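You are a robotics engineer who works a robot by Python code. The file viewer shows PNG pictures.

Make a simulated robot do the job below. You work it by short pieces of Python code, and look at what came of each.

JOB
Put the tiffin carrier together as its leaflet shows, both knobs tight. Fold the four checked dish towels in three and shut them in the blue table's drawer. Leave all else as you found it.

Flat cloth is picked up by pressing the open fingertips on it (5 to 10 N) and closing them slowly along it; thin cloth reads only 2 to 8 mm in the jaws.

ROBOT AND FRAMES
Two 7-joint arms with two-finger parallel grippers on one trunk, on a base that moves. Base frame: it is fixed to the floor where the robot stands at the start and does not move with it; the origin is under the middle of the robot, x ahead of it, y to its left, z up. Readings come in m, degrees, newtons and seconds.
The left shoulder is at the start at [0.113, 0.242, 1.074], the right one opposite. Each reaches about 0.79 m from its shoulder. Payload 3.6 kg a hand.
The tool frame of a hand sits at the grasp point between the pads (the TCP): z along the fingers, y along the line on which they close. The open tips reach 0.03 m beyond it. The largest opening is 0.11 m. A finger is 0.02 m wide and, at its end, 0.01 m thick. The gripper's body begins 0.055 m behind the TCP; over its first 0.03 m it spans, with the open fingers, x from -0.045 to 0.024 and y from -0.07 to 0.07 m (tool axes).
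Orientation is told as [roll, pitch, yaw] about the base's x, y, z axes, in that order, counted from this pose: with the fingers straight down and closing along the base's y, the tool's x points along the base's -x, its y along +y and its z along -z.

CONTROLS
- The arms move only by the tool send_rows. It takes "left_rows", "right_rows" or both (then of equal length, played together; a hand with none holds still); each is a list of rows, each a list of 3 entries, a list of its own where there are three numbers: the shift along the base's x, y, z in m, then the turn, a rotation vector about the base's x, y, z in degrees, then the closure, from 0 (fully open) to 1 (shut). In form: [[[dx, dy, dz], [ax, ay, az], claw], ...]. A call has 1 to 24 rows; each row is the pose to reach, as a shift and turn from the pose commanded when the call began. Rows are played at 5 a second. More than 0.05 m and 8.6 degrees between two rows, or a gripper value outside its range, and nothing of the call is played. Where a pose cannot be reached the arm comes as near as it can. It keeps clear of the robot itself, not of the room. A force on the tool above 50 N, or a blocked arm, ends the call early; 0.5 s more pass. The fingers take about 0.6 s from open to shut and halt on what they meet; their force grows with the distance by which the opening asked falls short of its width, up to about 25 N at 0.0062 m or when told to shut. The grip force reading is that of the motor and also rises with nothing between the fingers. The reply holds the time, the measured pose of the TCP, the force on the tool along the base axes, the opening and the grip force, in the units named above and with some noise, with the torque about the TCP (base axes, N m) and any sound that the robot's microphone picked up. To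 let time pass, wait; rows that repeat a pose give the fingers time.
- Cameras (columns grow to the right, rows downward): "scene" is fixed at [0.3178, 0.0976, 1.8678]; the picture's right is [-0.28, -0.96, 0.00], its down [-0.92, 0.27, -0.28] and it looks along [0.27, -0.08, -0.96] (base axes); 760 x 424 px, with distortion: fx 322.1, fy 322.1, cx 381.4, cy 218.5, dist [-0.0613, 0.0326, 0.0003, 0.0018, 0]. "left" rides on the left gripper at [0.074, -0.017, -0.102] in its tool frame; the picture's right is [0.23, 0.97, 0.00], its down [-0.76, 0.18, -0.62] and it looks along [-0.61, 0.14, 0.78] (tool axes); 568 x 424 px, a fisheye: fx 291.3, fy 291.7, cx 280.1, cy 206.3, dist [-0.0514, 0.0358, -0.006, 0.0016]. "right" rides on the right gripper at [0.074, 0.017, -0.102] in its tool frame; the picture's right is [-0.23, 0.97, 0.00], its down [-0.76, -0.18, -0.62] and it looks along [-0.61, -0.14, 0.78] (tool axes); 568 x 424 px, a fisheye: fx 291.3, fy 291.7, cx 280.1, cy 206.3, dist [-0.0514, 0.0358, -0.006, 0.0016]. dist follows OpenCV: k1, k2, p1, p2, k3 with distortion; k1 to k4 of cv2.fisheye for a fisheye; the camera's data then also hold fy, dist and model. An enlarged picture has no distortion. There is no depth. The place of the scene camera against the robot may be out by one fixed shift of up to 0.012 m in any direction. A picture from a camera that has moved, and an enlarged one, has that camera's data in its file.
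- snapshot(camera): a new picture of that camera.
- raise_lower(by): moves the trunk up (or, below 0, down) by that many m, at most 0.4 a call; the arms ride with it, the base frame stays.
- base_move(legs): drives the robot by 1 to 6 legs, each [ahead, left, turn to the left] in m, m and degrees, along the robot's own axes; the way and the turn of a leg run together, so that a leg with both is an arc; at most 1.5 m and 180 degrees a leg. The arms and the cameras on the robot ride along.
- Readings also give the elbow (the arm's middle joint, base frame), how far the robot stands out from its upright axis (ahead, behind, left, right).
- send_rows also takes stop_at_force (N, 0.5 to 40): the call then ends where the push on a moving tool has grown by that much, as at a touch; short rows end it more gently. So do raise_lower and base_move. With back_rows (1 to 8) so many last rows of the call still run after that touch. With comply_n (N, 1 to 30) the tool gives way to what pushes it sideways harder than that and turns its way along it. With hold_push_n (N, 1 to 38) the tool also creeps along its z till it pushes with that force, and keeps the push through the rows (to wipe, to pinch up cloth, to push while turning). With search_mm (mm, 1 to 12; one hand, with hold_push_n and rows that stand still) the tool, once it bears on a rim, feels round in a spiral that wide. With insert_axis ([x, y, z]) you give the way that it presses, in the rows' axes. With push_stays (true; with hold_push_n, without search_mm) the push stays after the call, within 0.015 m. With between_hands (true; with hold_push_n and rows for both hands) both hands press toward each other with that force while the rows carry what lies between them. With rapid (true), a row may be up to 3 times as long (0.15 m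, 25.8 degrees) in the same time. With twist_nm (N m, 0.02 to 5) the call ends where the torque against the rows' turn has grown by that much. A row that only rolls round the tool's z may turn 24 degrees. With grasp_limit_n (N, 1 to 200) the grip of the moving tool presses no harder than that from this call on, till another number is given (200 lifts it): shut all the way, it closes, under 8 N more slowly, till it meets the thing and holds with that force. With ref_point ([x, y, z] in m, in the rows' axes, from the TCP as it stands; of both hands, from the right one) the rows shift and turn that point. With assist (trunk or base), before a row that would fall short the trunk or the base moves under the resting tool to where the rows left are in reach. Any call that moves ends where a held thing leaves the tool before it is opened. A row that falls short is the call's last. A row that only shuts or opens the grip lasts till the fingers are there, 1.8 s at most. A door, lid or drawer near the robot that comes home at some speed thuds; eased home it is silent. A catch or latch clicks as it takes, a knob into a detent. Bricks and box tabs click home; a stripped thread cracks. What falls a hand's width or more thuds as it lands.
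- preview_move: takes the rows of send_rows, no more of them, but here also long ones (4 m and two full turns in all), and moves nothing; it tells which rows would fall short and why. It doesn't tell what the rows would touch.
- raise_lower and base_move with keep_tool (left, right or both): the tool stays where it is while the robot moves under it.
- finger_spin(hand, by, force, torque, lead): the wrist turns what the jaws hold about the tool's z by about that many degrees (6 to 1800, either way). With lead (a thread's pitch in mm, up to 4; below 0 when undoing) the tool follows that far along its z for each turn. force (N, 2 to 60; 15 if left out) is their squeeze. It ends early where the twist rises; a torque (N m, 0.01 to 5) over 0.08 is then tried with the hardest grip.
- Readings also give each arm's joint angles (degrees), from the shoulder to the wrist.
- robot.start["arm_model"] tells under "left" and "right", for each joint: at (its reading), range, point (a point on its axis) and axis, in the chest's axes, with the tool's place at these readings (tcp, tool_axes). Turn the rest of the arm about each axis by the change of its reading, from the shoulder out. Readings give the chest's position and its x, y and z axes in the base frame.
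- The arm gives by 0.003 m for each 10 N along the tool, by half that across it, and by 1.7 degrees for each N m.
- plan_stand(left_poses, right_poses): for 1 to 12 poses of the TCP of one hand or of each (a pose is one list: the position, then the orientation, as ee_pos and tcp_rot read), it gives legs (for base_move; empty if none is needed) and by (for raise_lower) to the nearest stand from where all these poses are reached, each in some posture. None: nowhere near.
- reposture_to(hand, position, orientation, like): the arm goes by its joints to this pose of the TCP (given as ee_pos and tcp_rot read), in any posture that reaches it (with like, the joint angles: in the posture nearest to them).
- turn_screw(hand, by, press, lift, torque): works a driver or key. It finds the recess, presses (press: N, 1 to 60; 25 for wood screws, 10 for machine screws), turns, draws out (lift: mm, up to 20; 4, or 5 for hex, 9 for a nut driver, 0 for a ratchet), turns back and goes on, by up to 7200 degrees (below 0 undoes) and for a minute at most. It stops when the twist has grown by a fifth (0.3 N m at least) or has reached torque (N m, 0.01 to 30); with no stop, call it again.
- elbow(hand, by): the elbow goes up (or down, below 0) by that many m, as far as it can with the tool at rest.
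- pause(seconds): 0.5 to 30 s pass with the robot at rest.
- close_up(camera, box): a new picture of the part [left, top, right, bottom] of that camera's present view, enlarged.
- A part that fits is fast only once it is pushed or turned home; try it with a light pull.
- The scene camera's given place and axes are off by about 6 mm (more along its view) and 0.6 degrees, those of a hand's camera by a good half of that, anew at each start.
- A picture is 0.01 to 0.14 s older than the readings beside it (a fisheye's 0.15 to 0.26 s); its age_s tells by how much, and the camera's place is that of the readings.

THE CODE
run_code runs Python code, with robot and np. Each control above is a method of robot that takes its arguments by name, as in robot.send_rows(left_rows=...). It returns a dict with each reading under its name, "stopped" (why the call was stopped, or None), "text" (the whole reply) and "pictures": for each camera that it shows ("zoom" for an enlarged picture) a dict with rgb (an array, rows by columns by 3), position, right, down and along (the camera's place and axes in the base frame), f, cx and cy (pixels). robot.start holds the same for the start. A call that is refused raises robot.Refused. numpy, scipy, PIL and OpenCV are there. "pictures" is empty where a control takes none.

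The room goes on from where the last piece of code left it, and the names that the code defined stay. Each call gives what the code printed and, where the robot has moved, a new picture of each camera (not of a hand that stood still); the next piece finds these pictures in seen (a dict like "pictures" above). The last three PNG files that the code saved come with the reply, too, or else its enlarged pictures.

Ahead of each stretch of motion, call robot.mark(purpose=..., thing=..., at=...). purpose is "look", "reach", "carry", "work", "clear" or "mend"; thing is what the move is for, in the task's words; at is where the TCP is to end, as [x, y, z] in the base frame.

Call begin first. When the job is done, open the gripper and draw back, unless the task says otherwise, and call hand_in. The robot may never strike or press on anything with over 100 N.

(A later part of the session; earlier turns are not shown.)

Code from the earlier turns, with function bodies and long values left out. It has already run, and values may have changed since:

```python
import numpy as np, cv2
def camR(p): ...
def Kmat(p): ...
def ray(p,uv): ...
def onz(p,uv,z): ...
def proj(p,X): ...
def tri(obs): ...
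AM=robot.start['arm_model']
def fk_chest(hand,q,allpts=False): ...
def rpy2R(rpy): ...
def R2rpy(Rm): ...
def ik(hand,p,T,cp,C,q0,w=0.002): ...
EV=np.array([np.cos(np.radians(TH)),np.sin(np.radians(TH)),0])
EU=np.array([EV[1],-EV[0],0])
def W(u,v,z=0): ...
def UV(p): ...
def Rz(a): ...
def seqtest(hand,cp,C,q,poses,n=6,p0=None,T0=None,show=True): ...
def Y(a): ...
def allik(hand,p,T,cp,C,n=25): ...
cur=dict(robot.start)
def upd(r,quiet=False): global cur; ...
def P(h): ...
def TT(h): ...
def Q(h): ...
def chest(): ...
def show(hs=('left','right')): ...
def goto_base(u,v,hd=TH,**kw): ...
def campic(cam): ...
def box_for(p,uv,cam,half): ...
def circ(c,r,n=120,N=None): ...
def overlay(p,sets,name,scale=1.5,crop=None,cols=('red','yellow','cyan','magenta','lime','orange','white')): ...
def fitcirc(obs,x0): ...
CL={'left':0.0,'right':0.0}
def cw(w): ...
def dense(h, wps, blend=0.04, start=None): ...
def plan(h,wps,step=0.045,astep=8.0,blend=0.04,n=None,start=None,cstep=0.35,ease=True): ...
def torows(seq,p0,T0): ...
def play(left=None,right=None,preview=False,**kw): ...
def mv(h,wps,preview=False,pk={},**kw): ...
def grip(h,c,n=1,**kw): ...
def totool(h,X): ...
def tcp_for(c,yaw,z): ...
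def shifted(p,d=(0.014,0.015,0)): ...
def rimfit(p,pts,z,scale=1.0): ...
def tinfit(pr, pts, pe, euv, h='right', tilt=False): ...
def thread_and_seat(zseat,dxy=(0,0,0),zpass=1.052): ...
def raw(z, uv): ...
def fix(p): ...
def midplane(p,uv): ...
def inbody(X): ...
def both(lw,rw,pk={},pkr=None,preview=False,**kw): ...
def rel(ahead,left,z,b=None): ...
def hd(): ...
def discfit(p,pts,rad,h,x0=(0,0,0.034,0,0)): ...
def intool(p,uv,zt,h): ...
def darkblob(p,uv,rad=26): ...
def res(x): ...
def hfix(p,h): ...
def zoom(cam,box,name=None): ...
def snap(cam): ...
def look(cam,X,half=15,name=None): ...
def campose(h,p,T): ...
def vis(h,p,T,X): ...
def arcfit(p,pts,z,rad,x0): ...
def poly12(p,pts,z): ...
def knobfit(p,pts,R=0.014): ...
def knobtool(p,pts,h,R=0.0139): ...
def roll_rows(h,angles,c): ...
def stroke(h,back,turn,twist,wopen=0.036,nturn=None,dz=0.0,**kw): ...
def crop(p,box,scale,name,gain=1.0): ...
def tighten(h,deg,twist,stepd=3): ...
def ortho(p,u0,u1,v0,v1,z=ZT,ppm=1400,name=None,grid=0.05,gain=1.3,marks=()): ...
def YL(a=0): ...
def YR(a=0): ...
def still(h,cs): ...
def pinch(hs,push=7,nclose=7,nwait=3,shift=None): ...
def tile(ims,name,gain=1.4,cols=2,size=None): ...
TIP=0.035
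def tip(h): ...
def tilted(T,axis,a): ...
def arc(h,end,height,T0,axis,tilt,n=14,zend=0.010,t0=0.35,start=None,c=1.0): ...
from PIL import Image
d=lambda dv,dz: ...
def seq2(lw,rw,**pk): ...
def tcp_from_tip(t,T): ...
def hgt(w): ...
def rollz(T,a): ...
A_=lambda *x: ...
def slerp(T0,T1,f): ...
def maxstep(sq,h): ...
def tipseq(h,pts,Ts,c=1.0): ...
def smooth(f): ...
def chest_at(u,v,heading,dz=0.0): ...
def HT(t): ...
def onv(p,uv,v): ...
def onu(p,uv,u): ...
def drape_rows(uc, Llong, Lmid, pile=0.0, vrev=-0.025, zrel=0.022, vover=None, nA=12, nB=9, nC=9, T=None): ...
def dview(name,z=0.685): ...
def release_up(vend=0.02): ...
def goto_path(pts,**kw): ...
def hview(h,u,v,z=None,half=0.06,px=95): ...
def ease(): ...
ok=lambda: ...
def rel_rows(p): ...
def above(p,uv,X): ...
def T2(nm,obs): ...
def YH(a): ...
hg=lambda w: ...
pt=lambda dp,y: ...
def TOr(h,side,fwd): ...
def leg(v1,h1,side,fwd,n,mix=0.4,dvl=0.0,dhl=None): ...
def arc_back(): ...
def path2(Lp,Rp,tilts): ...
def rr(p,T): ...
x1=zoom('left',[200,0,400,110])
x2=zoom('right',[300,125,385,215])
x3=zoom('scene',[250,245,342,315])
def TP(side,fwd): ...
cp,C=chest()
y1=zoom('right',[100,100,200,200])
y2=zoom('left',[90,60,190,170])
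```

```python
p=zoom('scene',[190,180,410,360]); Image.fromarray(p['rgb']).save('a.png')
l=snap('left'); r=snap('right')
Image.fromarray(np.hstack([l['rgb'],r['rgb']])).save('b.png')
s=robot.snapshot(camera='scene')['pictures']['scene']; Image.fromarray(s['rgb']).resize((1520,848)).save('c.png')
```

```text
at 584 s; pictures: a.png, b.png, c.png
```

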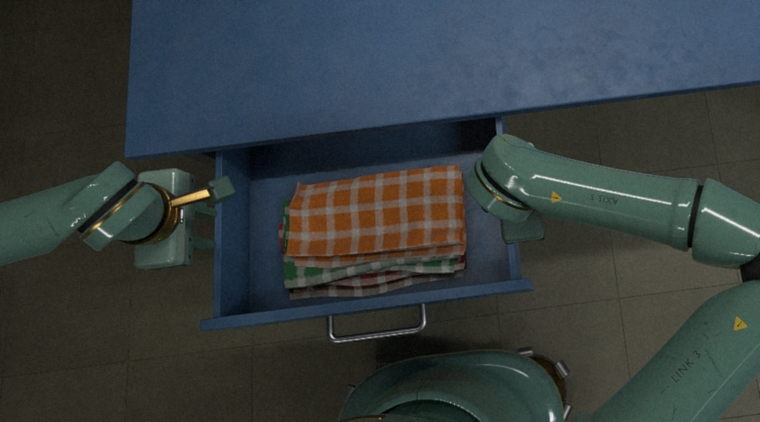

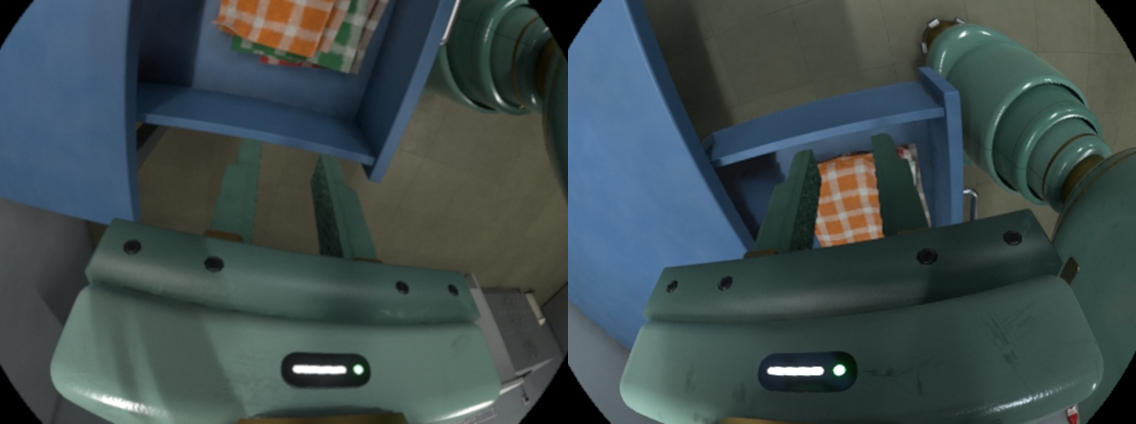

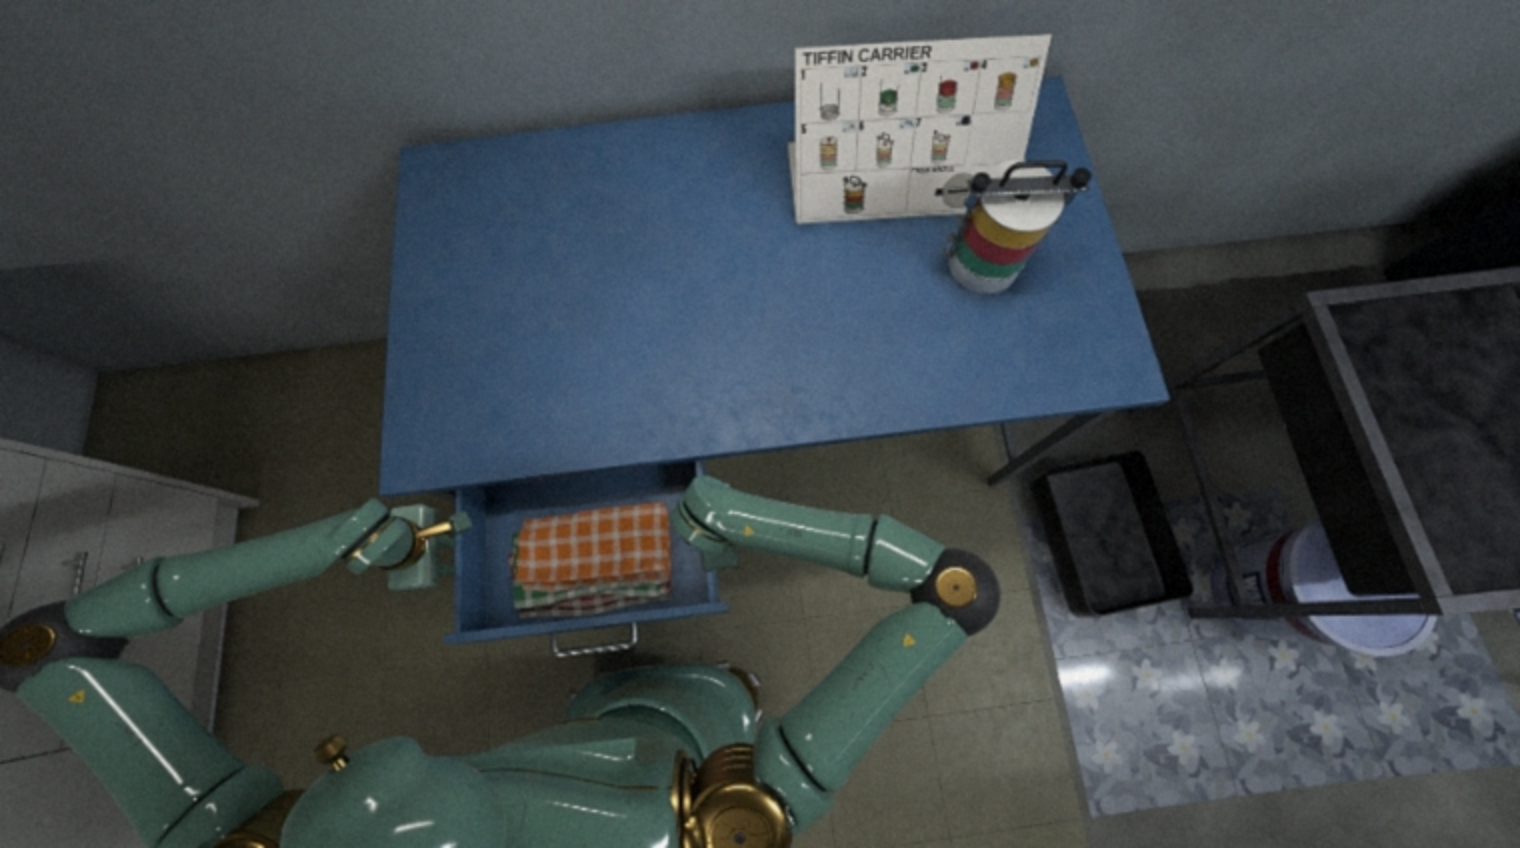

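```python
show()
def tp(u,v,z,T): return tcp_from_tip(W(u,v,z),T)
Ta=TP(8,3); Tb=TP(10,5)
wA=[(tp(0.17,-0.275,0.835,Ta),Ta,1.0),(tp(0.195,-0.275,0.735,Tb),Tb,1.0)]
sA=plan('left',wA,blend=0.035)
print(len(sA))
for s in sA: print(np.round(UV(s[0]+s[1][:,2]*TIP),3), round(s[2],2))
Tc=TP(18,28); Td=TP(25,42); Te=TP(25,42)
wB=[(tp(0.195,-0.15,0.73,Tc),Tc,1.0),(tp(0.195,-0.045,0.725,Td),Td,1.0),(tp(0.195,0.03,0.725,Te),Te,1.0)]
sB=plan('left',wB,start=sA[-1],step=0.03)
print(len(sB))
play(left=sA+sB,preview=True)
```

```text
left p [0.5581 0.5493 0.9309] uv [ 0.1398 -0.1298  0.9309] rot [0.3, 0.1, 80.6] F [0.4, -0.3, 0.0] M [0.04, 0.07, 0.01] w 0.03 g 0.0 q [ 116.   45. -115.  123. -113.   86.  -39.] el [-0.12 -0.22  1.21]
right p [0.4692 0.1382 0.9311] uv [ 0.5599 -0.1504  0.9311] rot [0.0, -0.1, 80.5] F [0.4, 0.2, -0.6] M [-0.02, 0.07, 0.01] w 0.0298 g 0.1 q [ 114.   57. -113.  128. -118.   91.  132.] el [ 0.81 -0.28  1.19]
t 584.2 base [0.1182, 0.4406, -9.8] [ 0.3189 -0.5461] chest [0.1813, 0.4288, 1.1569] tilt 10.1
8
[ 0.144 -0.149  0.888] 0.76
[ 0.151 -0.183  0.873] 0.83
[ 0.158 -0.218  0.859] 0.89
[ 0.165 -0.252  0.844] 0.96
[ 0.175 -0.273  0.815] 1.0
[ 0.184 -0.275  0.778] 1.0
[ 0.191 -0.275  0.75 ] 1.0
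[ 0.195 -0.275  0.735] 1.0
11
PREVIEW left hand would fall short: row 4, 5, 6, 8, 9, 10, 11, 12, 13, 14, 15, 16, 17, 18, 19 (row 4: joint 4 at its end (1 is at the shoulder); short by 0.024 m and 1.0 degrees; another posture of the arm reaches the last pose; with assist the robot looks for a place from which the rows are in reach)
at 584 s; pictures: scene
```

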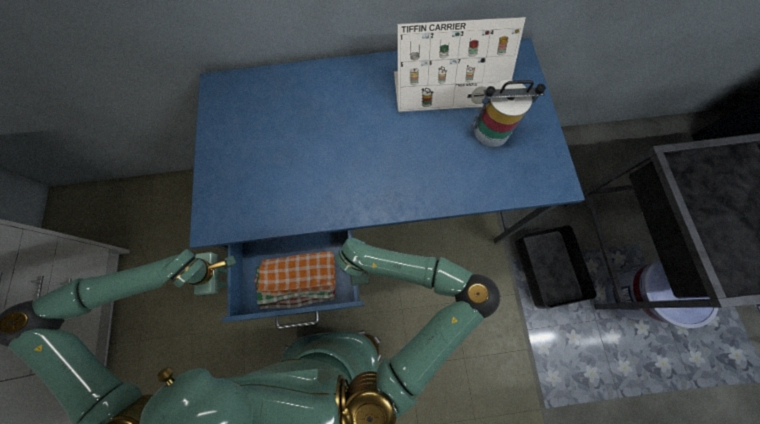

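```python
cp,C=chest()
print('z of TP(20,0) in uv', np.round([TP(20,0)[:,2]@EU,TP(20,0)[:,2]@EV],2),'TP(0,20)',np.round([TP(0,20)[:,2]@EU,TP(0,20)[:,2]@EV],2))
print([ (j['range']) for j in robot.start['arm_model']['left']['joints']] if 'joints' in robot.start['arm_model']['left'] else robot.start['arm_model']['left'])
print({k:v for k,v in cur.items() if 'stands' in k})
def runseq(h,S):
    q=np.array(Q(h),float)
    for s in S:
        q,e,ea,el=ik(h,s[0],s[1],cp,C,q)
        print(np.round(UV(s[0]+s[1][:,2]*TIP),3),np.round(q),f'{e:.4f} {ea:.1f}',np.round(UV(el),2))
runseq('left',sA+sB)
```

```text
z of TP(20,0) in uv [ 0.34 -0.  ] TP(0,20) [0.   0.34]
{'at': [86.96, -20.71, 67.89, 128.8, 33.83, 147.83, 16.1], 'range': [[-66.0, 170.0], [-23.0, 147.0], [-147.0, 147.0], [2.0, 144.0], [-164.0, 164.0], [-164.0, 164.0], [-172.0, 172.0]], 'point': [[0.0192, 0.1736, 0.0001], [0.0192, 0.2416, 0.0002], [0.1067, 0.2085, -0.0044], [0.3208, 0.1566, -0.0047], [0.3193, 0.247, 0.0294], [0.2577, 0.4227, 0.0901], [0.2718, 0.4225, 0.037]], 'axis': [[0.0, -1.0, -0.0001], [0.0524, -0.0001, 0.9986], [-0.9341, 0.3536, 0.049], [-0.0844, -0.3521, 0.9321], [0.3149, -0.897, -0.3103], [-0.3589, -0.8308, 0.4254], [-0.2576, 0.004, 0.9662]], 'slides': [False, False, False, False, False, False, False], 'tcp': [0.3066, 0.4219, -0.0935], 'tool_axes': [[-0.9662, -0.0036, -0.2576], [-0.0024, 1.0, -0.0048], [0.2576, -0.004, -0.9662]]}
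{'stands out': [0.47, 0.3, 0.52, 0.56]}
[ 0.144 -0.149  0.888] [ 114.   46. -115.  127. -115.   85.  -35.] 0.0000 0.0 [-0.13 -0.23  1.2 ]
[ 0.151 -0.183  0.873] [ 112.   48. -115.  135. -121.   82.  -27.] 0.0000 0.0 [-0.13 -0.23  1.19]
[ 0.158 -0.218  0.859] [ 108.   49. -116.  142. -128.   81.  -18.] 0.0000 0.0 [-0.14 -0.23  1.17]
[ 0.165 -0.252  0.844] [ 129.   29. -145.  142. -120.   47.    6.] 0.0151 3.8 [-0.06 -0.2   1.27]
[ 0.175 -0.273  0.815] [ 120.   27. -145.  142. -134.   49.   17.] 0.0201 4.7 [-0.04 -0.18  1.23]
[ 0.184 -0.275  0.778] [ 110.   27. -145.  142. -153.   56.   25.] 0.0083 1.6 [-0.04 -0.17  1.18]
[ 0.191 -0.275  0.75 ] [  97.   34. -137.  140. -162.   68.   15.] 0.0002 0.1 [-0.07 -0.19  1.12]
[ 0.195 -0.275  0.735] [  94.   33. -137.  138. -162.   67.   15.] 0.0017 1.0 [-0.07 -0.19  1.11]
[ 0.195 -0.257  0.734] [  94.   35. -135.  136. -162.   66.   11.] 0.0037 2.4 [-0.08 -0.2   1.1 ]
[ 0.195 -0.224  0.732] [  90.   41. -129.  133. -162.   64.    2.] 0.0072 4.8 [-0.1  -0.21  1.09]
[ 0.195 -0.191  0.731] [  81.   48. -118.  129. -162.   62.  -10.] 0.0102 7.0 [-0.13 -0.24  1.07]
[ 0.195 -0.159  0.73 ] [  62.   53.  -95.  125. -162.   61.  -27.] 0.0118 8.3 [-0.15 -0.29  1.02]
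[ 0.195 -0.127  0.729] [  36.   52.  -66.  121. -162.   59.  -46.] 0.0112 8.2 [-0.15 -0.35  0.97]
[ 0.195 -0.095  0.727] [  21.   45.  -46.  116. -162.   56.  -62.] 0.0091 6.8 [-0.12 -0.39  0.92]
[ 0.195 -0.064  0.726] [  16.   37.  -36.  111. -162.   54.  -73.] 0.0063 4.8 [-0.09 -0.41  0.9 ]
[ 0.195 -0.034  0.725] [  18.   33.  -35.  106. -162.   52.  -76.] 0.0037 2.9 [-0.08 -0.4   0.89]
[ 0.195 -0.004  0.725] [  25.   34.  -40.  101. -162.   50.  -72.] 0.0015 1.2 [-0.08 -0.37  0.9 ]
[0.195 0.018 0.725] [  29.   33.  -43.   97. -162.   49.  -70.] 0.0000 0.0 [-0.07 -0.35  0.9 ]
[0.195 0.03  0.725] [  31.   32.  -43.   95. -160.   49.  -71.] 0.0000 0.0 [-0.07 -0.34  0.9 ]
at 584 s; pictures: none, as the robot has not moved
```

```python
def margin(h,q):
    r=np.array(AM[h]['range']); return np.min(np.minimum(q-r[:,0],r[:,1]-q))
def evalpath(h,S,cp_,C_,q=None):
    q=np.array(Q(h),float) if q is None else q; we=0; wa=0; mm=999; dq=0
    for s in S:
        q2,e,ea,el=ik(h,s[0],s[1],cp_,C_,q); dq=max(dq,np.abs(q2-q).max()); q=q2
        we=max(we,e); wa=max(wa,ea); mm=min(mm,margin(h,q))
    return we,wa,mm,dq,q
res=[]
for h in ('left','right'):
  for back in (0.0,0.06,0.10):
    for u in ((0.12,0.19) if h=='left' else (0.43,0.50)):
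      for side in (-15,0,15):
        for f0 in (-12,0):
            st=(P(h)-EV*back,TT(h),CL[h])
            Ta=TP(side*0.5,f0); Tb=TP(side,f0*0.3); Tc=TP(side,8); Td=TP(side,38)
            w=[(tp(u,-0.272,0.82,Ta),Ta,1.0),(tp(u,-0.275,0.745,Tb),Tb,1.0),(tp(u,-0.16,0.735,Tc),Tc,1),(tp(u,-0.04,0.72,Td),Td,1),(tp(u,0.03,0.72,Td),Td,1)]
            S=plan(h,w,start=st,step=0.06,astep=12,blend=0.01)
            we,wa,mm,dq,q=evalpath(h,S,cp-EV*back,C)
            res.append((h,back,u,side,f0,round(we,4),round(wa,1),round(mm),round(dq),np.round(q)))
for r in res:
    if r[5]<0.006: print(r)
```

```text
('left', 0.0, 0.12, 15, -12, np.float64(0.0055), np.float64(4.3), 2, 38, array([  48.,   47.,  -68.,   96., -162.,   48.,  -47.]))
('left', 0.0, 0.19, -15, -12, np.float64(0.0), np.float64(0.0), 2, 15, array([  98.,    5., -141.,   88., -156.,   73.,    9.]))
('left', 0.0, 0.19, -15, 0, np.float64(0.0), np.float64(0.0), 2, 16, array([  98.,    5., -141.,   88., -156.,   73.,    9.]))
('left', 0.06, 0.12, -15, -12, np.float64(0.0), np.float64(0.0), 2, 20, array([  97.,   13., -141.,   78., -152.,   60.,    3.]))
('left', 0.06, 0.12, -15, 0, np.float64(0.0), np.float64(0.0), 2, 21, array([  97.,   13., -141.,   78., -152.,   60.,    3.]))
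('left', 0.06, 0.12, 0, -12, np.float64(0.0058), np.float64(4.6), 2, 26, array([  99.,   22., -143.,   83., -160.,   41.,   15.]))
('left', 0.06, 0.12, 0, 0, np.float64(0.0058), np.float64(4.6), 2, 28, array([  99.,   22., -143.,   83., -160.,   41.,   15.]))
('left', 0.06, 0.12, 15, -12, np.float64(0.0007), np.float64(0.6), 2, 43, array([  55.,   40.,  -69.,   82., -151.,   44.,  -56.]))
('left', 0.06, 0.12, 15, 0, np.float64(0.0007), np.float64(0.6), 2, 44, array([  55.,   40.,  -69.,   82., -151.,   44.,  -56.]))
('left', 0.06, 0.19, -15, -12, np.float64(0.0), np.float64(0.0), 2, 11, array([  90.,    8., -130.,   72., -155.,   70.,   -7.]))
('left', 0.06, 0.19, -15, 0, np.float64(0.0), np.float64(0.0), 2, 13, array([  90.,    8., -130.,   72., -155.,   70.,   -7.]))
('left', 0.06, 0.19, 0, -12, np.float64(0.0026), np.float64(2.0), 2, 30, array([  99.,   11., -144.,   80., -154.,   44.,   17.]))
('left', 0.06, 0.19, 0, 0, np.float64(0.0026), np.float64(2.0), 2, 30, array([  99.,   11., -144.,   80., -154.,   44.,   17.]))
('left', 0.06, 0.19, 15, -12, np.float64(0.0048), np.float64(3.9), 2, 17, array([  73.,   33.,  -97.,   81., -158.,   40.,  -26.]))
('left', 0.06, 0.19, 15, 0, np.float64(0.0048), np.float64(3.9), 2, 20, array([  73.,   33.,  -97.,   81., -158.,   40.,  -26.]))
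('left', 0.1, 0.12, -15, -12, np.float64(0.0), np.float64(0.0), 2, 13, array([  89.,   15., -128.,   66., -152.,   60.,  -13.]))
('left', 0.1, 0.12, -15, 0, np.float64(0.0), np.float64(0.0), 2, 12, array([  90.,   15., -128.,   66., -152.,   60.,  -13.]))
('left', 0.1, 0.12, 0, -12, np.float64(0.0017), np.float64(1.3), 2, 33, array([  97.,   18., -143.,   72., -149.,   32.,    9.]))
('left', 0.1, 0.12, 0, 0, np.float64(0.0017), np.float64(1.4), 2, 32, array([  97.,   18., -143.,   72., -149.,   32.,    9.]))
('left', 0.1, 0.12, 15, -12, np.float64(0.0), np.float64(0.0), 6, 15, array([  82.,   34., -111.,   69., -135.,   23.,  -31.]))
('left', 0.1, 0.12, 15, 0, np.float64(0.0), np.float64(0.0), 6, 16, array([  81.,   34., -110.,   69., -135.,   23.,  -33.]))
('left', 0.1, 0.19, -15, -12, np.float64(0.0), np.float64(0.0), 7, 13, array([  87.,    5., -127.,   58., -149.,   64.,  -15.]))
('left', 0.1, 0.19, -15, 0, np.float64(0.0), np.float64(0.0), 6, 13, array([  87.,    5., -127.,   58., -149.,   64.,  -15.]))
('left', 0.1, 0.19, 0, -12, np.float64(0.0), np.float64(0.0), 2, 22, array([  92.,   13., -133.,   68., -147.,   42.,   -2.]))
('left', 0.1, 0.19, 0, 0, np.float64(0.0), np.float64(0.0), 2, 22, array([  92.,   13., -133.,   68., -147.,   42.,   -2.]))
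('left', 0.1, 0.19, 15, -12, np.float64(0.0007), np.float64(0.5), 2, 15, array([  75.,   27.,  -99.,   68., -145.,   34.,  -34.]))
('left', 0.1, 0.19, 15, 0, np.float64(0.0007), np.float64(0.6), 2, 16, array([  75.,   27.,  -99.,   68., -145.,   34.,  -34.]))
('right', 0.06, 0.43, -15, -12, np.float64(0.0049), np.float64(4.0), 2, 15, array([  77.,   27., -105.,   78., -158.,   39.,  161.]))
('right', 0.06, 0.43, -15, 0, np.float64(0.0049), np.float64(4.0), 2, 15, array([  77.,   27., -105.,   78., -158.,   39.,  161.]))
('right', 0.06, 0.43, 15, -12, np.float64(0.0038), np.float64(3.0), 2, 11, array([  86.,    6., -122.,   67., -159.,   74.,  165.]))
('right', 0.06, 0.43, 15, 0, np.float64(0.0038), np.float64(3.0), 2, 13, array([  86.,    6., -122.,   67., -159.,   74.,  165.]))
('right', 0.06, 0.5, -15, -12, np.float64(0.0017), np.float64(1.4), 2, 29, array([  61.,   37.,  -78.,   80., -152.,   42.,  132.]))
('right', 0.06, 0.5, -15, 0, np.float64(0.0017), np.float64(1.4), 2, 29, array([  61.,   37.,  -78.,   80., -152.,   42.,  132.]))
('right', 0.06, 0.5, 15, -12, np.float64(0.0058), np.float64(4.6), 2, 12, array([  88.,   16., -125.,   75., -161.,   70.,  169.]))
('right', 0.06, 0.5, 15, 0, np.float64(0.0058), np.float64(4.6), 2, 13, array([  88.,   16., -125.,   75., -161.,   70.,  169.]))
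('right', 0.1, 0.43, -15, -12, np.float64(0.0006), np.float64(0.5), 2, 14, array([  79.,   22., -106.,   66., -144.,   32.,  153.]))
('right', 0.1, 0.43, -15, 0, np.float64(0.0007), np.float64(0.5), 2, 15, array([  79.,   22., -106.,   66., -144.,   32.,  153.]))
('right', 0.1, 0.43, 0, -12, np.float64(0.0022), np.float64(1.8), 2, 13, array([  84.,   13., -115.,   64., -153.,   51.,  162.]))
('right', 0.1, 0.43, 0, 0, np.float64(0.0022), np.float64(1.8), 2, 13, array([  84.,   13., -115.,   64., -153.,   51.,  162.]))
('right', 0.1, 0.43, 15, -12, np.float64(0.0), np.float64(0.0), 2, 13, array([  83.,    1., -120.,   52., -153.,   67.,  159.]))
('right', 0.1, 0.43, 15, 0, np.float64(0.0), np.float64(0.0), 2, 13, array([  83.,    2., -119.,   52., -153.,   67.,  158.]))
('right', 0.1, 0.5, -15, -12, np.float64(0.0), np.float64(0.0), 6, 14, array([  77.,   31., -101.,   68., -137.,   28.,  141.]))
('right', 0.1, 0.5, -15, 0, np.float64(0.0), np.float64(0.0), 6, 15, array([  77.,   31., -102.,   68., -137.,   28.,  141.]))
('right', 0.1, 0.5, 0, -12, np.float64(0.0025), np.float64(2.0), 2, 14, array([  86.,   22., -118.,   69., -152.,   45.,  163.]))
('right', 0.1, 0.5, 0, 0, np.float64(0.0025), np.float64(2.0), 2, 14, array([  86.,   22., -118.,   69., -152.,   45.,  163.]))
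('right', 0.1, 0.5, 15, -12, np.float64(0.0015), np.float64(1.2), 2, 12, array([  86.,   12., -122.,   62., -154.,   63.,  162.]))
('right', 0.1, 0.5, 15, 0, np.float64(0.0015), np.float64(1.2), 2, 12, array([  86.,   12., -122.,   62., -154.,   63.,  162.]))
at 584 s; pictures: none, as the robot has not moved
```

```python
def mk(u,side,f0,zc=0.735):
    Ta=TP(side*0.7,f0); Tb=TP(side,f0*0.3); Tc=TP(side,10); Td=TP(side,38)
    sA=plan('left',[(tp(u-0.005,-0.276,0.835,Ta),Ta,1.0),(tp(u,-0.273,0.745,Tb),Tb,1.0)],blend=0.03)
    sB=plan('left',[(tp(u,-0.16,zc,Tc),Tc,1),(tp(u,-0.04,0.72,Td),Td,1),(tp(u,0.03,0.72,Td),Td,1)],start=sA[-1],step=0.03)
    return sA,sB
for a in ((0.19,-15,-8),(0.19,-18,-12),(0.17,-18,-12),(0.2,-12,-12)):
    sA,sB=mk(*a); print(a,len(sA),len(sB),evalpath('left',sA+sB,cp,C)); play(left=sA+sB,preview=True)
```

```text
(0.19, -15, -8) 7 11 (np.float64(4.448415226679881e-08), np.float64(3.531696064252823e-05), np.float64(2.000004444824839), np.float64(8.293793019834304), array([  96.1649,    6.7144, -138.7244,   87.5283, -157.5583,   74.984 ,    6.8361]))
PREVIEW every row is in reach
(0.19, -18, -12) 7 11 (np.float64(4.341088597377499e-08), np.float64(1.6789313983190174e-05), np.float64(2.038299274544187), np.float64(7.587483106283258), array([  94.1588,    6.2013, -136.1536,   85.3046, -158.0857,   79.9339,    2.3653]))
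PREVIEW every row is in reach
(0.17, -18, -12) 7 11 (np.float64(4.5708173432131586e-08), np.float64(3.0517644288047426e-05), np.float64(2.000001577247872), np.float64(8.120530913412424), array([  96.0131,    7.7835, -139.1369,   87.5321, -157.7116,   77.3582,    5.2752]))
PREVIEW every row is in reach
(0.2, -12, -12) 7 11 (np.float64(5.805029914765235e-08), np.float64(4.7164480607878545e-05), np.float64(2.00002300173594), np.float64(8.477080264238552), array([  97.4233,    6.0668, -140.2965,   88.4437, -157.1502,   70.9354,   10.433 ]))
PREVIEW every row is in reach
at 584 s; pictures: scene
```

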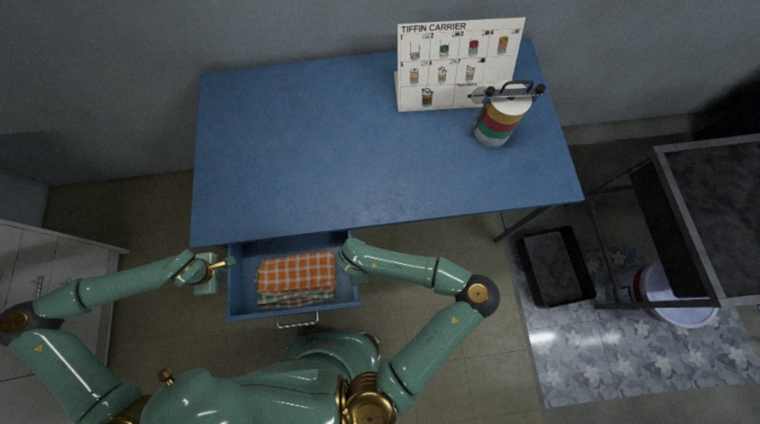

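```python
u=0.19; side=-16; f0=-10
Ta=TP(side*0.7,f0); Tb=TP(side,-2); Tc=TP(side,12); Td=TP(side,40)
sA=plan('left',[(tp(u-0.005,-0.28,0.835,Ta),Ta,1.0),(tp(u,-0.277,0.745,Tb),Tb,1.0)],blend=0.03)
sB=plan('left',[(tp(u,-0.16,0.735,Tc),Tc,1),(tp(u,-0.05,0.73,Td),Td,1)],start=sA[-1],step=0.022)
r=play(left=sA+sB,preview=True)
if 'every row' in r['text']:
    robot.mark(purpose='reach',thing="the blue table's drawer",at=[float(x) for x in sA[-1][0]])
    r=play(left=sA); show(('left',))
    F=np.array(cur['left_contact_force'])
    if not r.get('stopped') and np.linalg.norm(F)<4 and np.linalg.norm(P('left')-sA[-1][0])<0.006:
        robot.mark(purpose='work',thing="the blue table's drawer",at=[float(x) for x in sB[-1][0]])
        r=play(left=sB); show(('left',)); print(UV(tip('left')))
    p=zoom('scene',[190,180,410,360]); Image.fromarray(p['rgb']).save('a.png')
```

```text
PREVIEW every row is in reach
  >> left joints allow a turn about the tool's z of: [190.0, -190.0]
left p [0.4046 0.5143 0.7774] uv [ 0.1994 -0.2755  0.7774] rot [1.9, -16.5, 80.1] F [0.4, -0.4, 0.2] M [0.05, 0.05, 0.03] w 0.0 g 19.6 q [  93.   14. -128.  127. -138.   92.    1.] el [ 0.03 -0.16  1.1 ]
t 586.0 base [0.1182, 0.4406, -9.8] [ 0.3189 -0.5461] chest [0.1813, 0.4287, 1.1569] tilt 10.1
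  >> left joints allow a turn about the tool's z of: [190.0, -150.0]
left p [0.6008 0.4803 0.758 ] uv [ 0.2009 -0.0764  0.758 ] rot [-40.8, -11.9, 90.5] F [-10.1, 0.1, 3.2] M [0.06, 0.15, 0.01] w 0.0 g 19.8 q [ 101.    2. -146.  106. -164.   87.   22.] el [ 0.09 -0.15  1.13]
t 588.7 base [0.1182, 0.4405, -9.8] [ 0.319 -0.546] chest [0.1795, 0.429, 1.1576] tilt 10.0
[ 0.1916 -0.0548  0.7321]
at 589 s; pictures: scene, left, a.png
```

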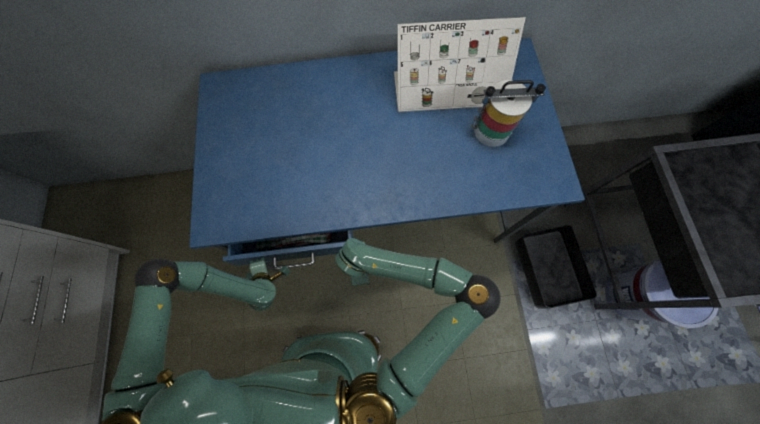

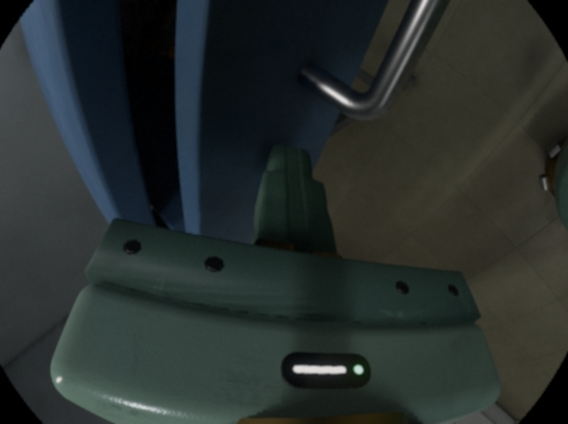

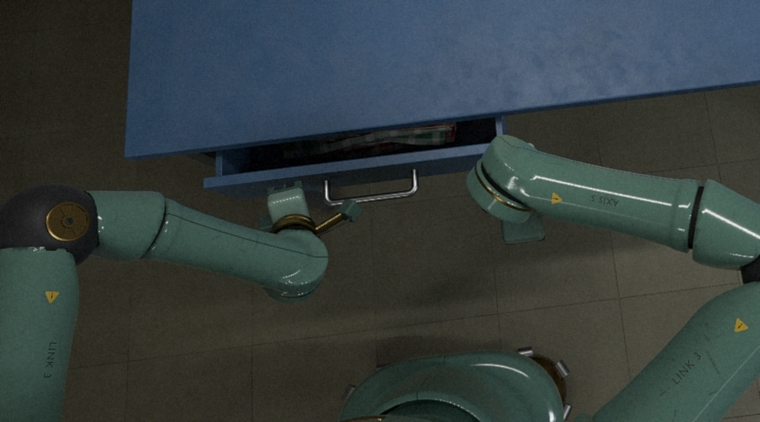

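```python
Te=TP(side-1,40)
sC=plan('left',[(tp(u,0.036,0.73,Te),Te,1)],step=0.01)
print(len(sC))
r=play(left=sC,preview=True)
if 'every row' in r['text']:
    robot.mark(purpose='work',thing="the blue table's drawer",at=[float(x) for x in sC[-1][0]])
    r=play(left=sC,stop_at_force=11); show(('left',)); print(UV(tip('left')), r.get('stopped'))
    p=zoom('scene',[190,180,410,360]); Image.fromarray(p['rgb']).save('a.png')
    l=snap('left'); rr=snap('right')
    Image.fromarray(np.clip(np.hstack([l['rgb'],rr['rgb']])*1.6,0,255).astype(np.uint8)).save('b.png')
```

```text
11
PREVIEW every row is in reach
STOPPED: stopped in row 8 (left hand): the force on the tool changed by as much as was asked; the commanded pose now lies on the row's line, as far along as the tool got
  >> left joints allow a turn about the tool's z of: [190.0, -160.0]
  >> heard: thud
  >> stopped in row 8 (left hand): the force on the tool changed by as much as was asked; the commanded pose now lies on the row's line, as far along as the tool got
left p [0.6571 0.4697 0.7577] uv [ 0.2021 -0.0191  0.7577] rot [-41.4, -12.8, 91.4] F [-3.3, 0.4, 1.5] M [0.02, 0.1, 0.07] w 0.0 g 20.0 q [ 100.    3. -144.   94. -159.   80.   14.] el [ 0.08 -0.15  1.13]
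t 591.9 base [0.1184, 0.4405, -9.8] [ 0.3189 -0.5458] chest [0.1803, 0.4288, 1.1577] tilt 10.1
[0.1921 0.0025 0.7321] stopped in row 8 (left hand): the force on the tool changed by as much as was asked; the commanded pose now lies on the row's line, as far along as the tool got
at 592 s; pictures: scene, left, a.png, b.png
```

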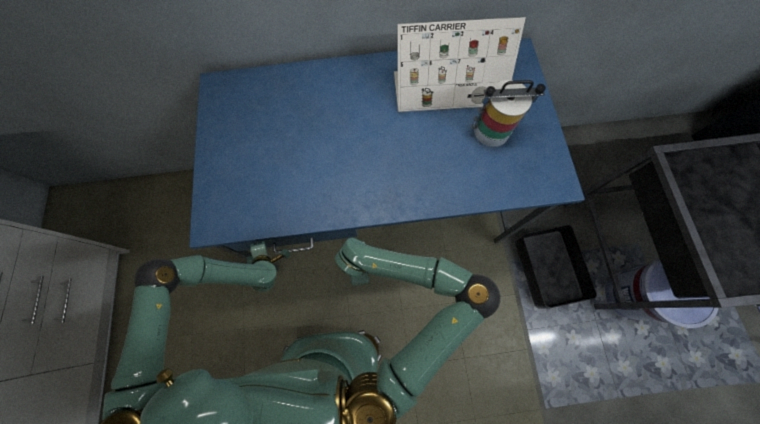

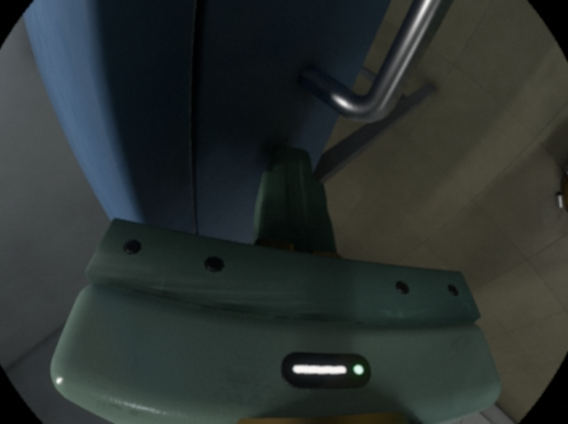

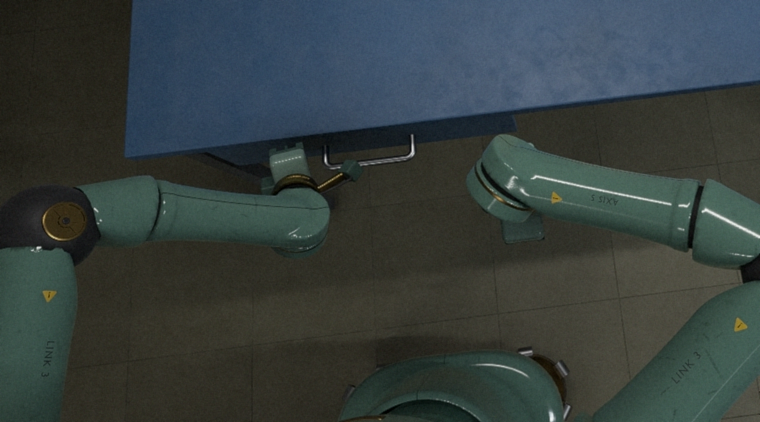

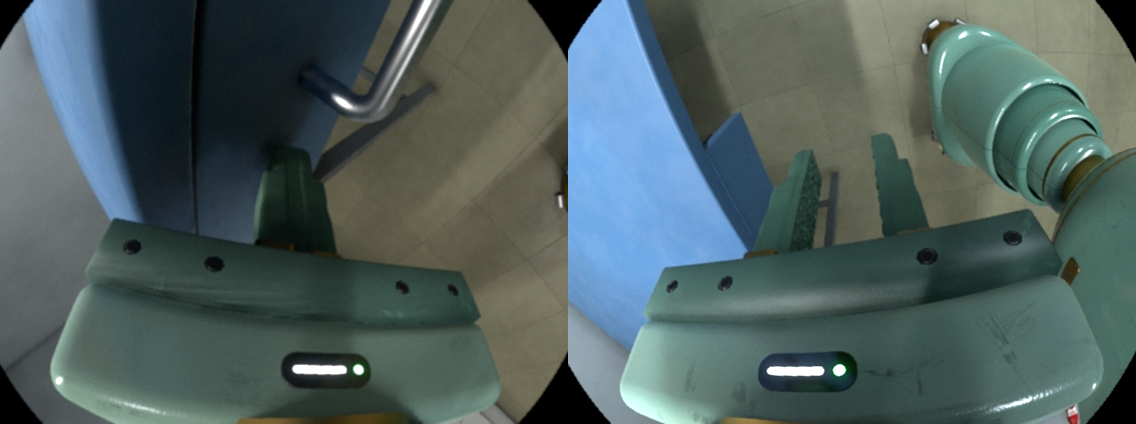

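```python
Tf=TP(-12,15)
lw=[(tp(0.185,-0.08,0.745,TP(-16,34)),TP(-16,34),0.85),(tp(0.16,-0.15,0.82,Tf),Tf,0.0)]
rw=[(P('right')-EV*0.02+EU*0.01,None,0.0)]
a,b=seq2(lw,rw)
r=play(left=a,right=b,preview=True)
if 'every row' in r['text']:
    robot.mark(purpose='clear',thing="the blue table's drawer",at=[float(x) for x in a[-1][0]])
    r=play(left=a,right=b); show()
    p=zoom('scene',[190,180,410,360]); Image.fromarray(np.clip(p['rgb']*1.5,0,255).astype(np.uint8)).save('a.png')
    l=snap('left'); rr=snap('right')
    Image.fromarray(np.clip(np.hstack([l['rgb'],rr['rgb']])*1.5,0,255).astype(np.uint8)).save('b.png')
    p=zoom('scene',[385,5,585,165]); Image.fromarray(p['rgb']).save('c.png')
```

```text
PREVIEW every row is in reach
  >> left joints allow a turn about the tool's z of: [190.0, -200.0]
  >> right joints allow a turn about the tool's z of: [40.0, -310.0]
left p [0.5261 0.5274 0.852 ] uv [ 0.1666 -0.1578  0.852 ] rot [-15.2, -11.7, 83.8] F [0.6, -0.4, -0.2] M [0.05, 0.06, 0.03] w 0.1099 g 0.1 q [ 117.   20. -136.  130. -136.   78.    3.] el [-0.01 -0.17  1.22]
right p [0.4481 0.1309 0.9309] uv [ 0.5705 -0.17    0.9309] rot [-0.1, -0.2, 80.5] F [0.5, 0.1, -0.5] M [-0.01, 0.08, 0.01] w 0.1097 g 0.2 q [ 114.   61. -114.  132. -120.   92.  132.] el [ 0.82 -0.3   1.19]
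t 593.6 base [0.1182, 0.4405, -9.8] [ 0.319 -0.546] chest [0.1808, 0.4285, 1.1577] tilt 10.1
at 594 s; pictures: scene, right, left, a.png, b.png, c.png
```

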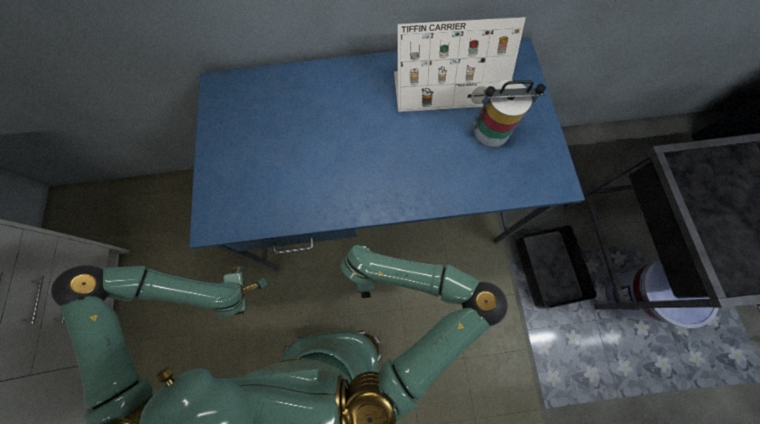

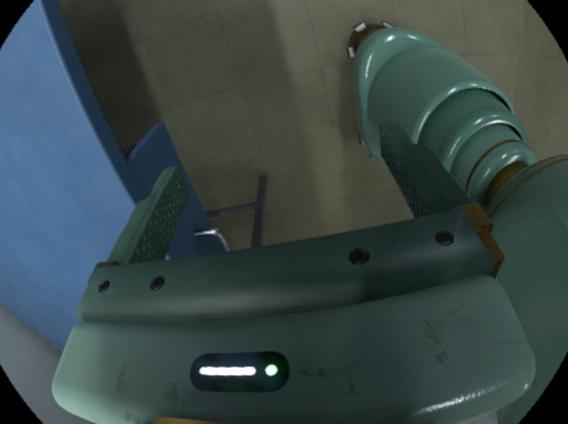

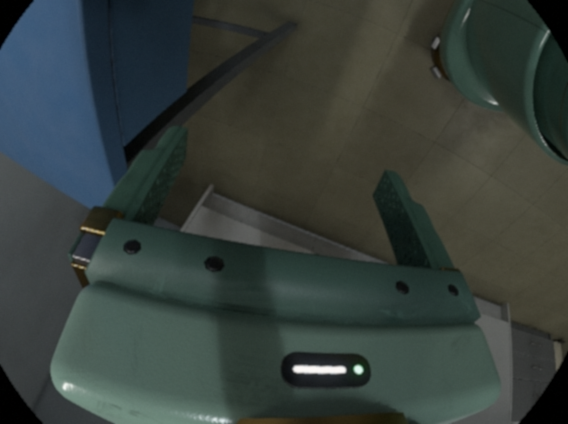

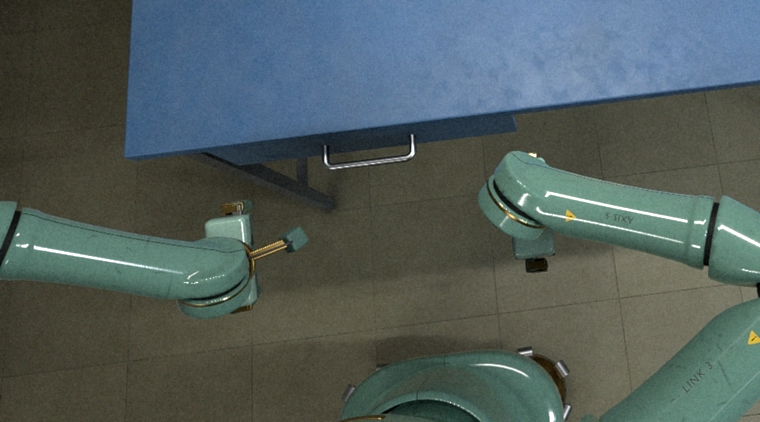

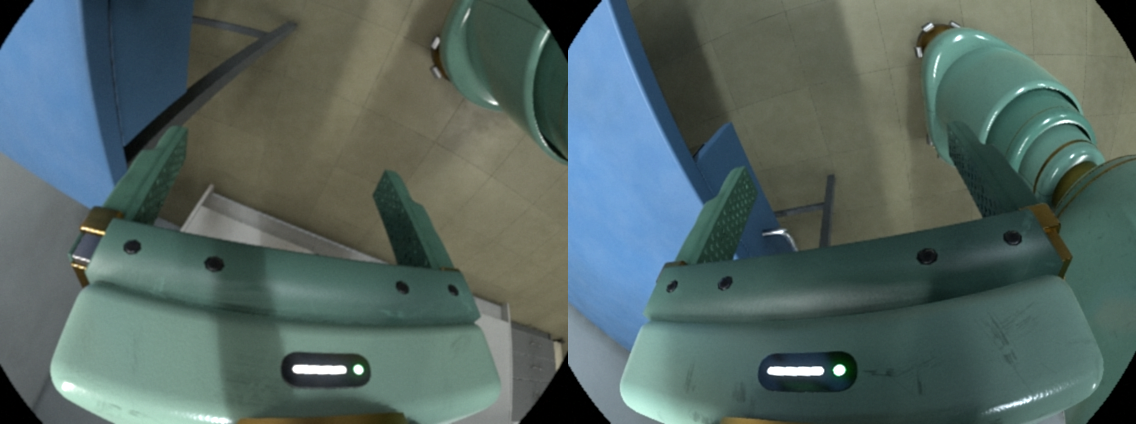

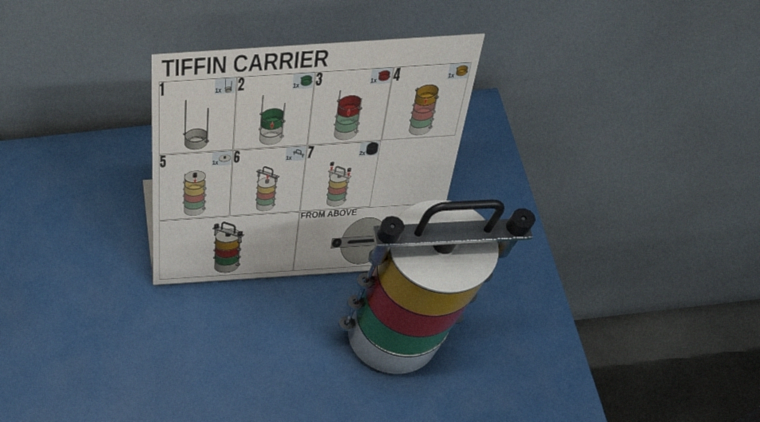

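```python
s0=robot.start['pictures']['scene']['rgb']; s1=robot.snapshot(camera='scene')['pictures']['scene']['rgb']
Image.fromarray(np.clip(np.vstack([s0,s1])*1.4,0,255).astype(np.uint8)).resize((1140,1272)).save('a.png')
```

```text
at 594 s; pictures: a.png
```

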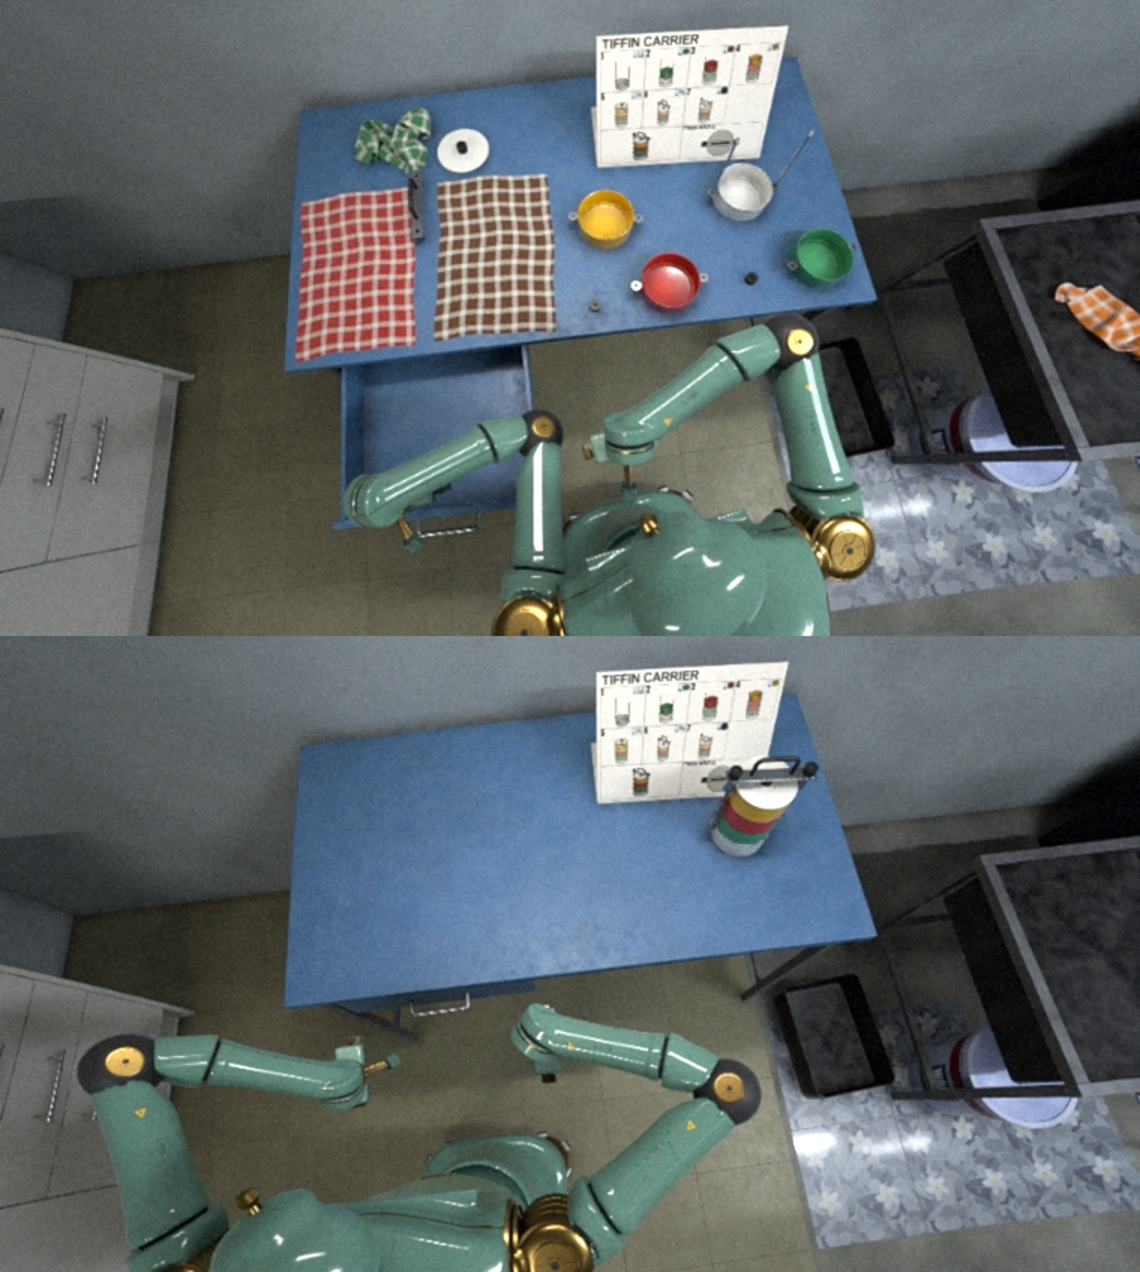

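Request:
hand_in()

```text
Handed in.
```

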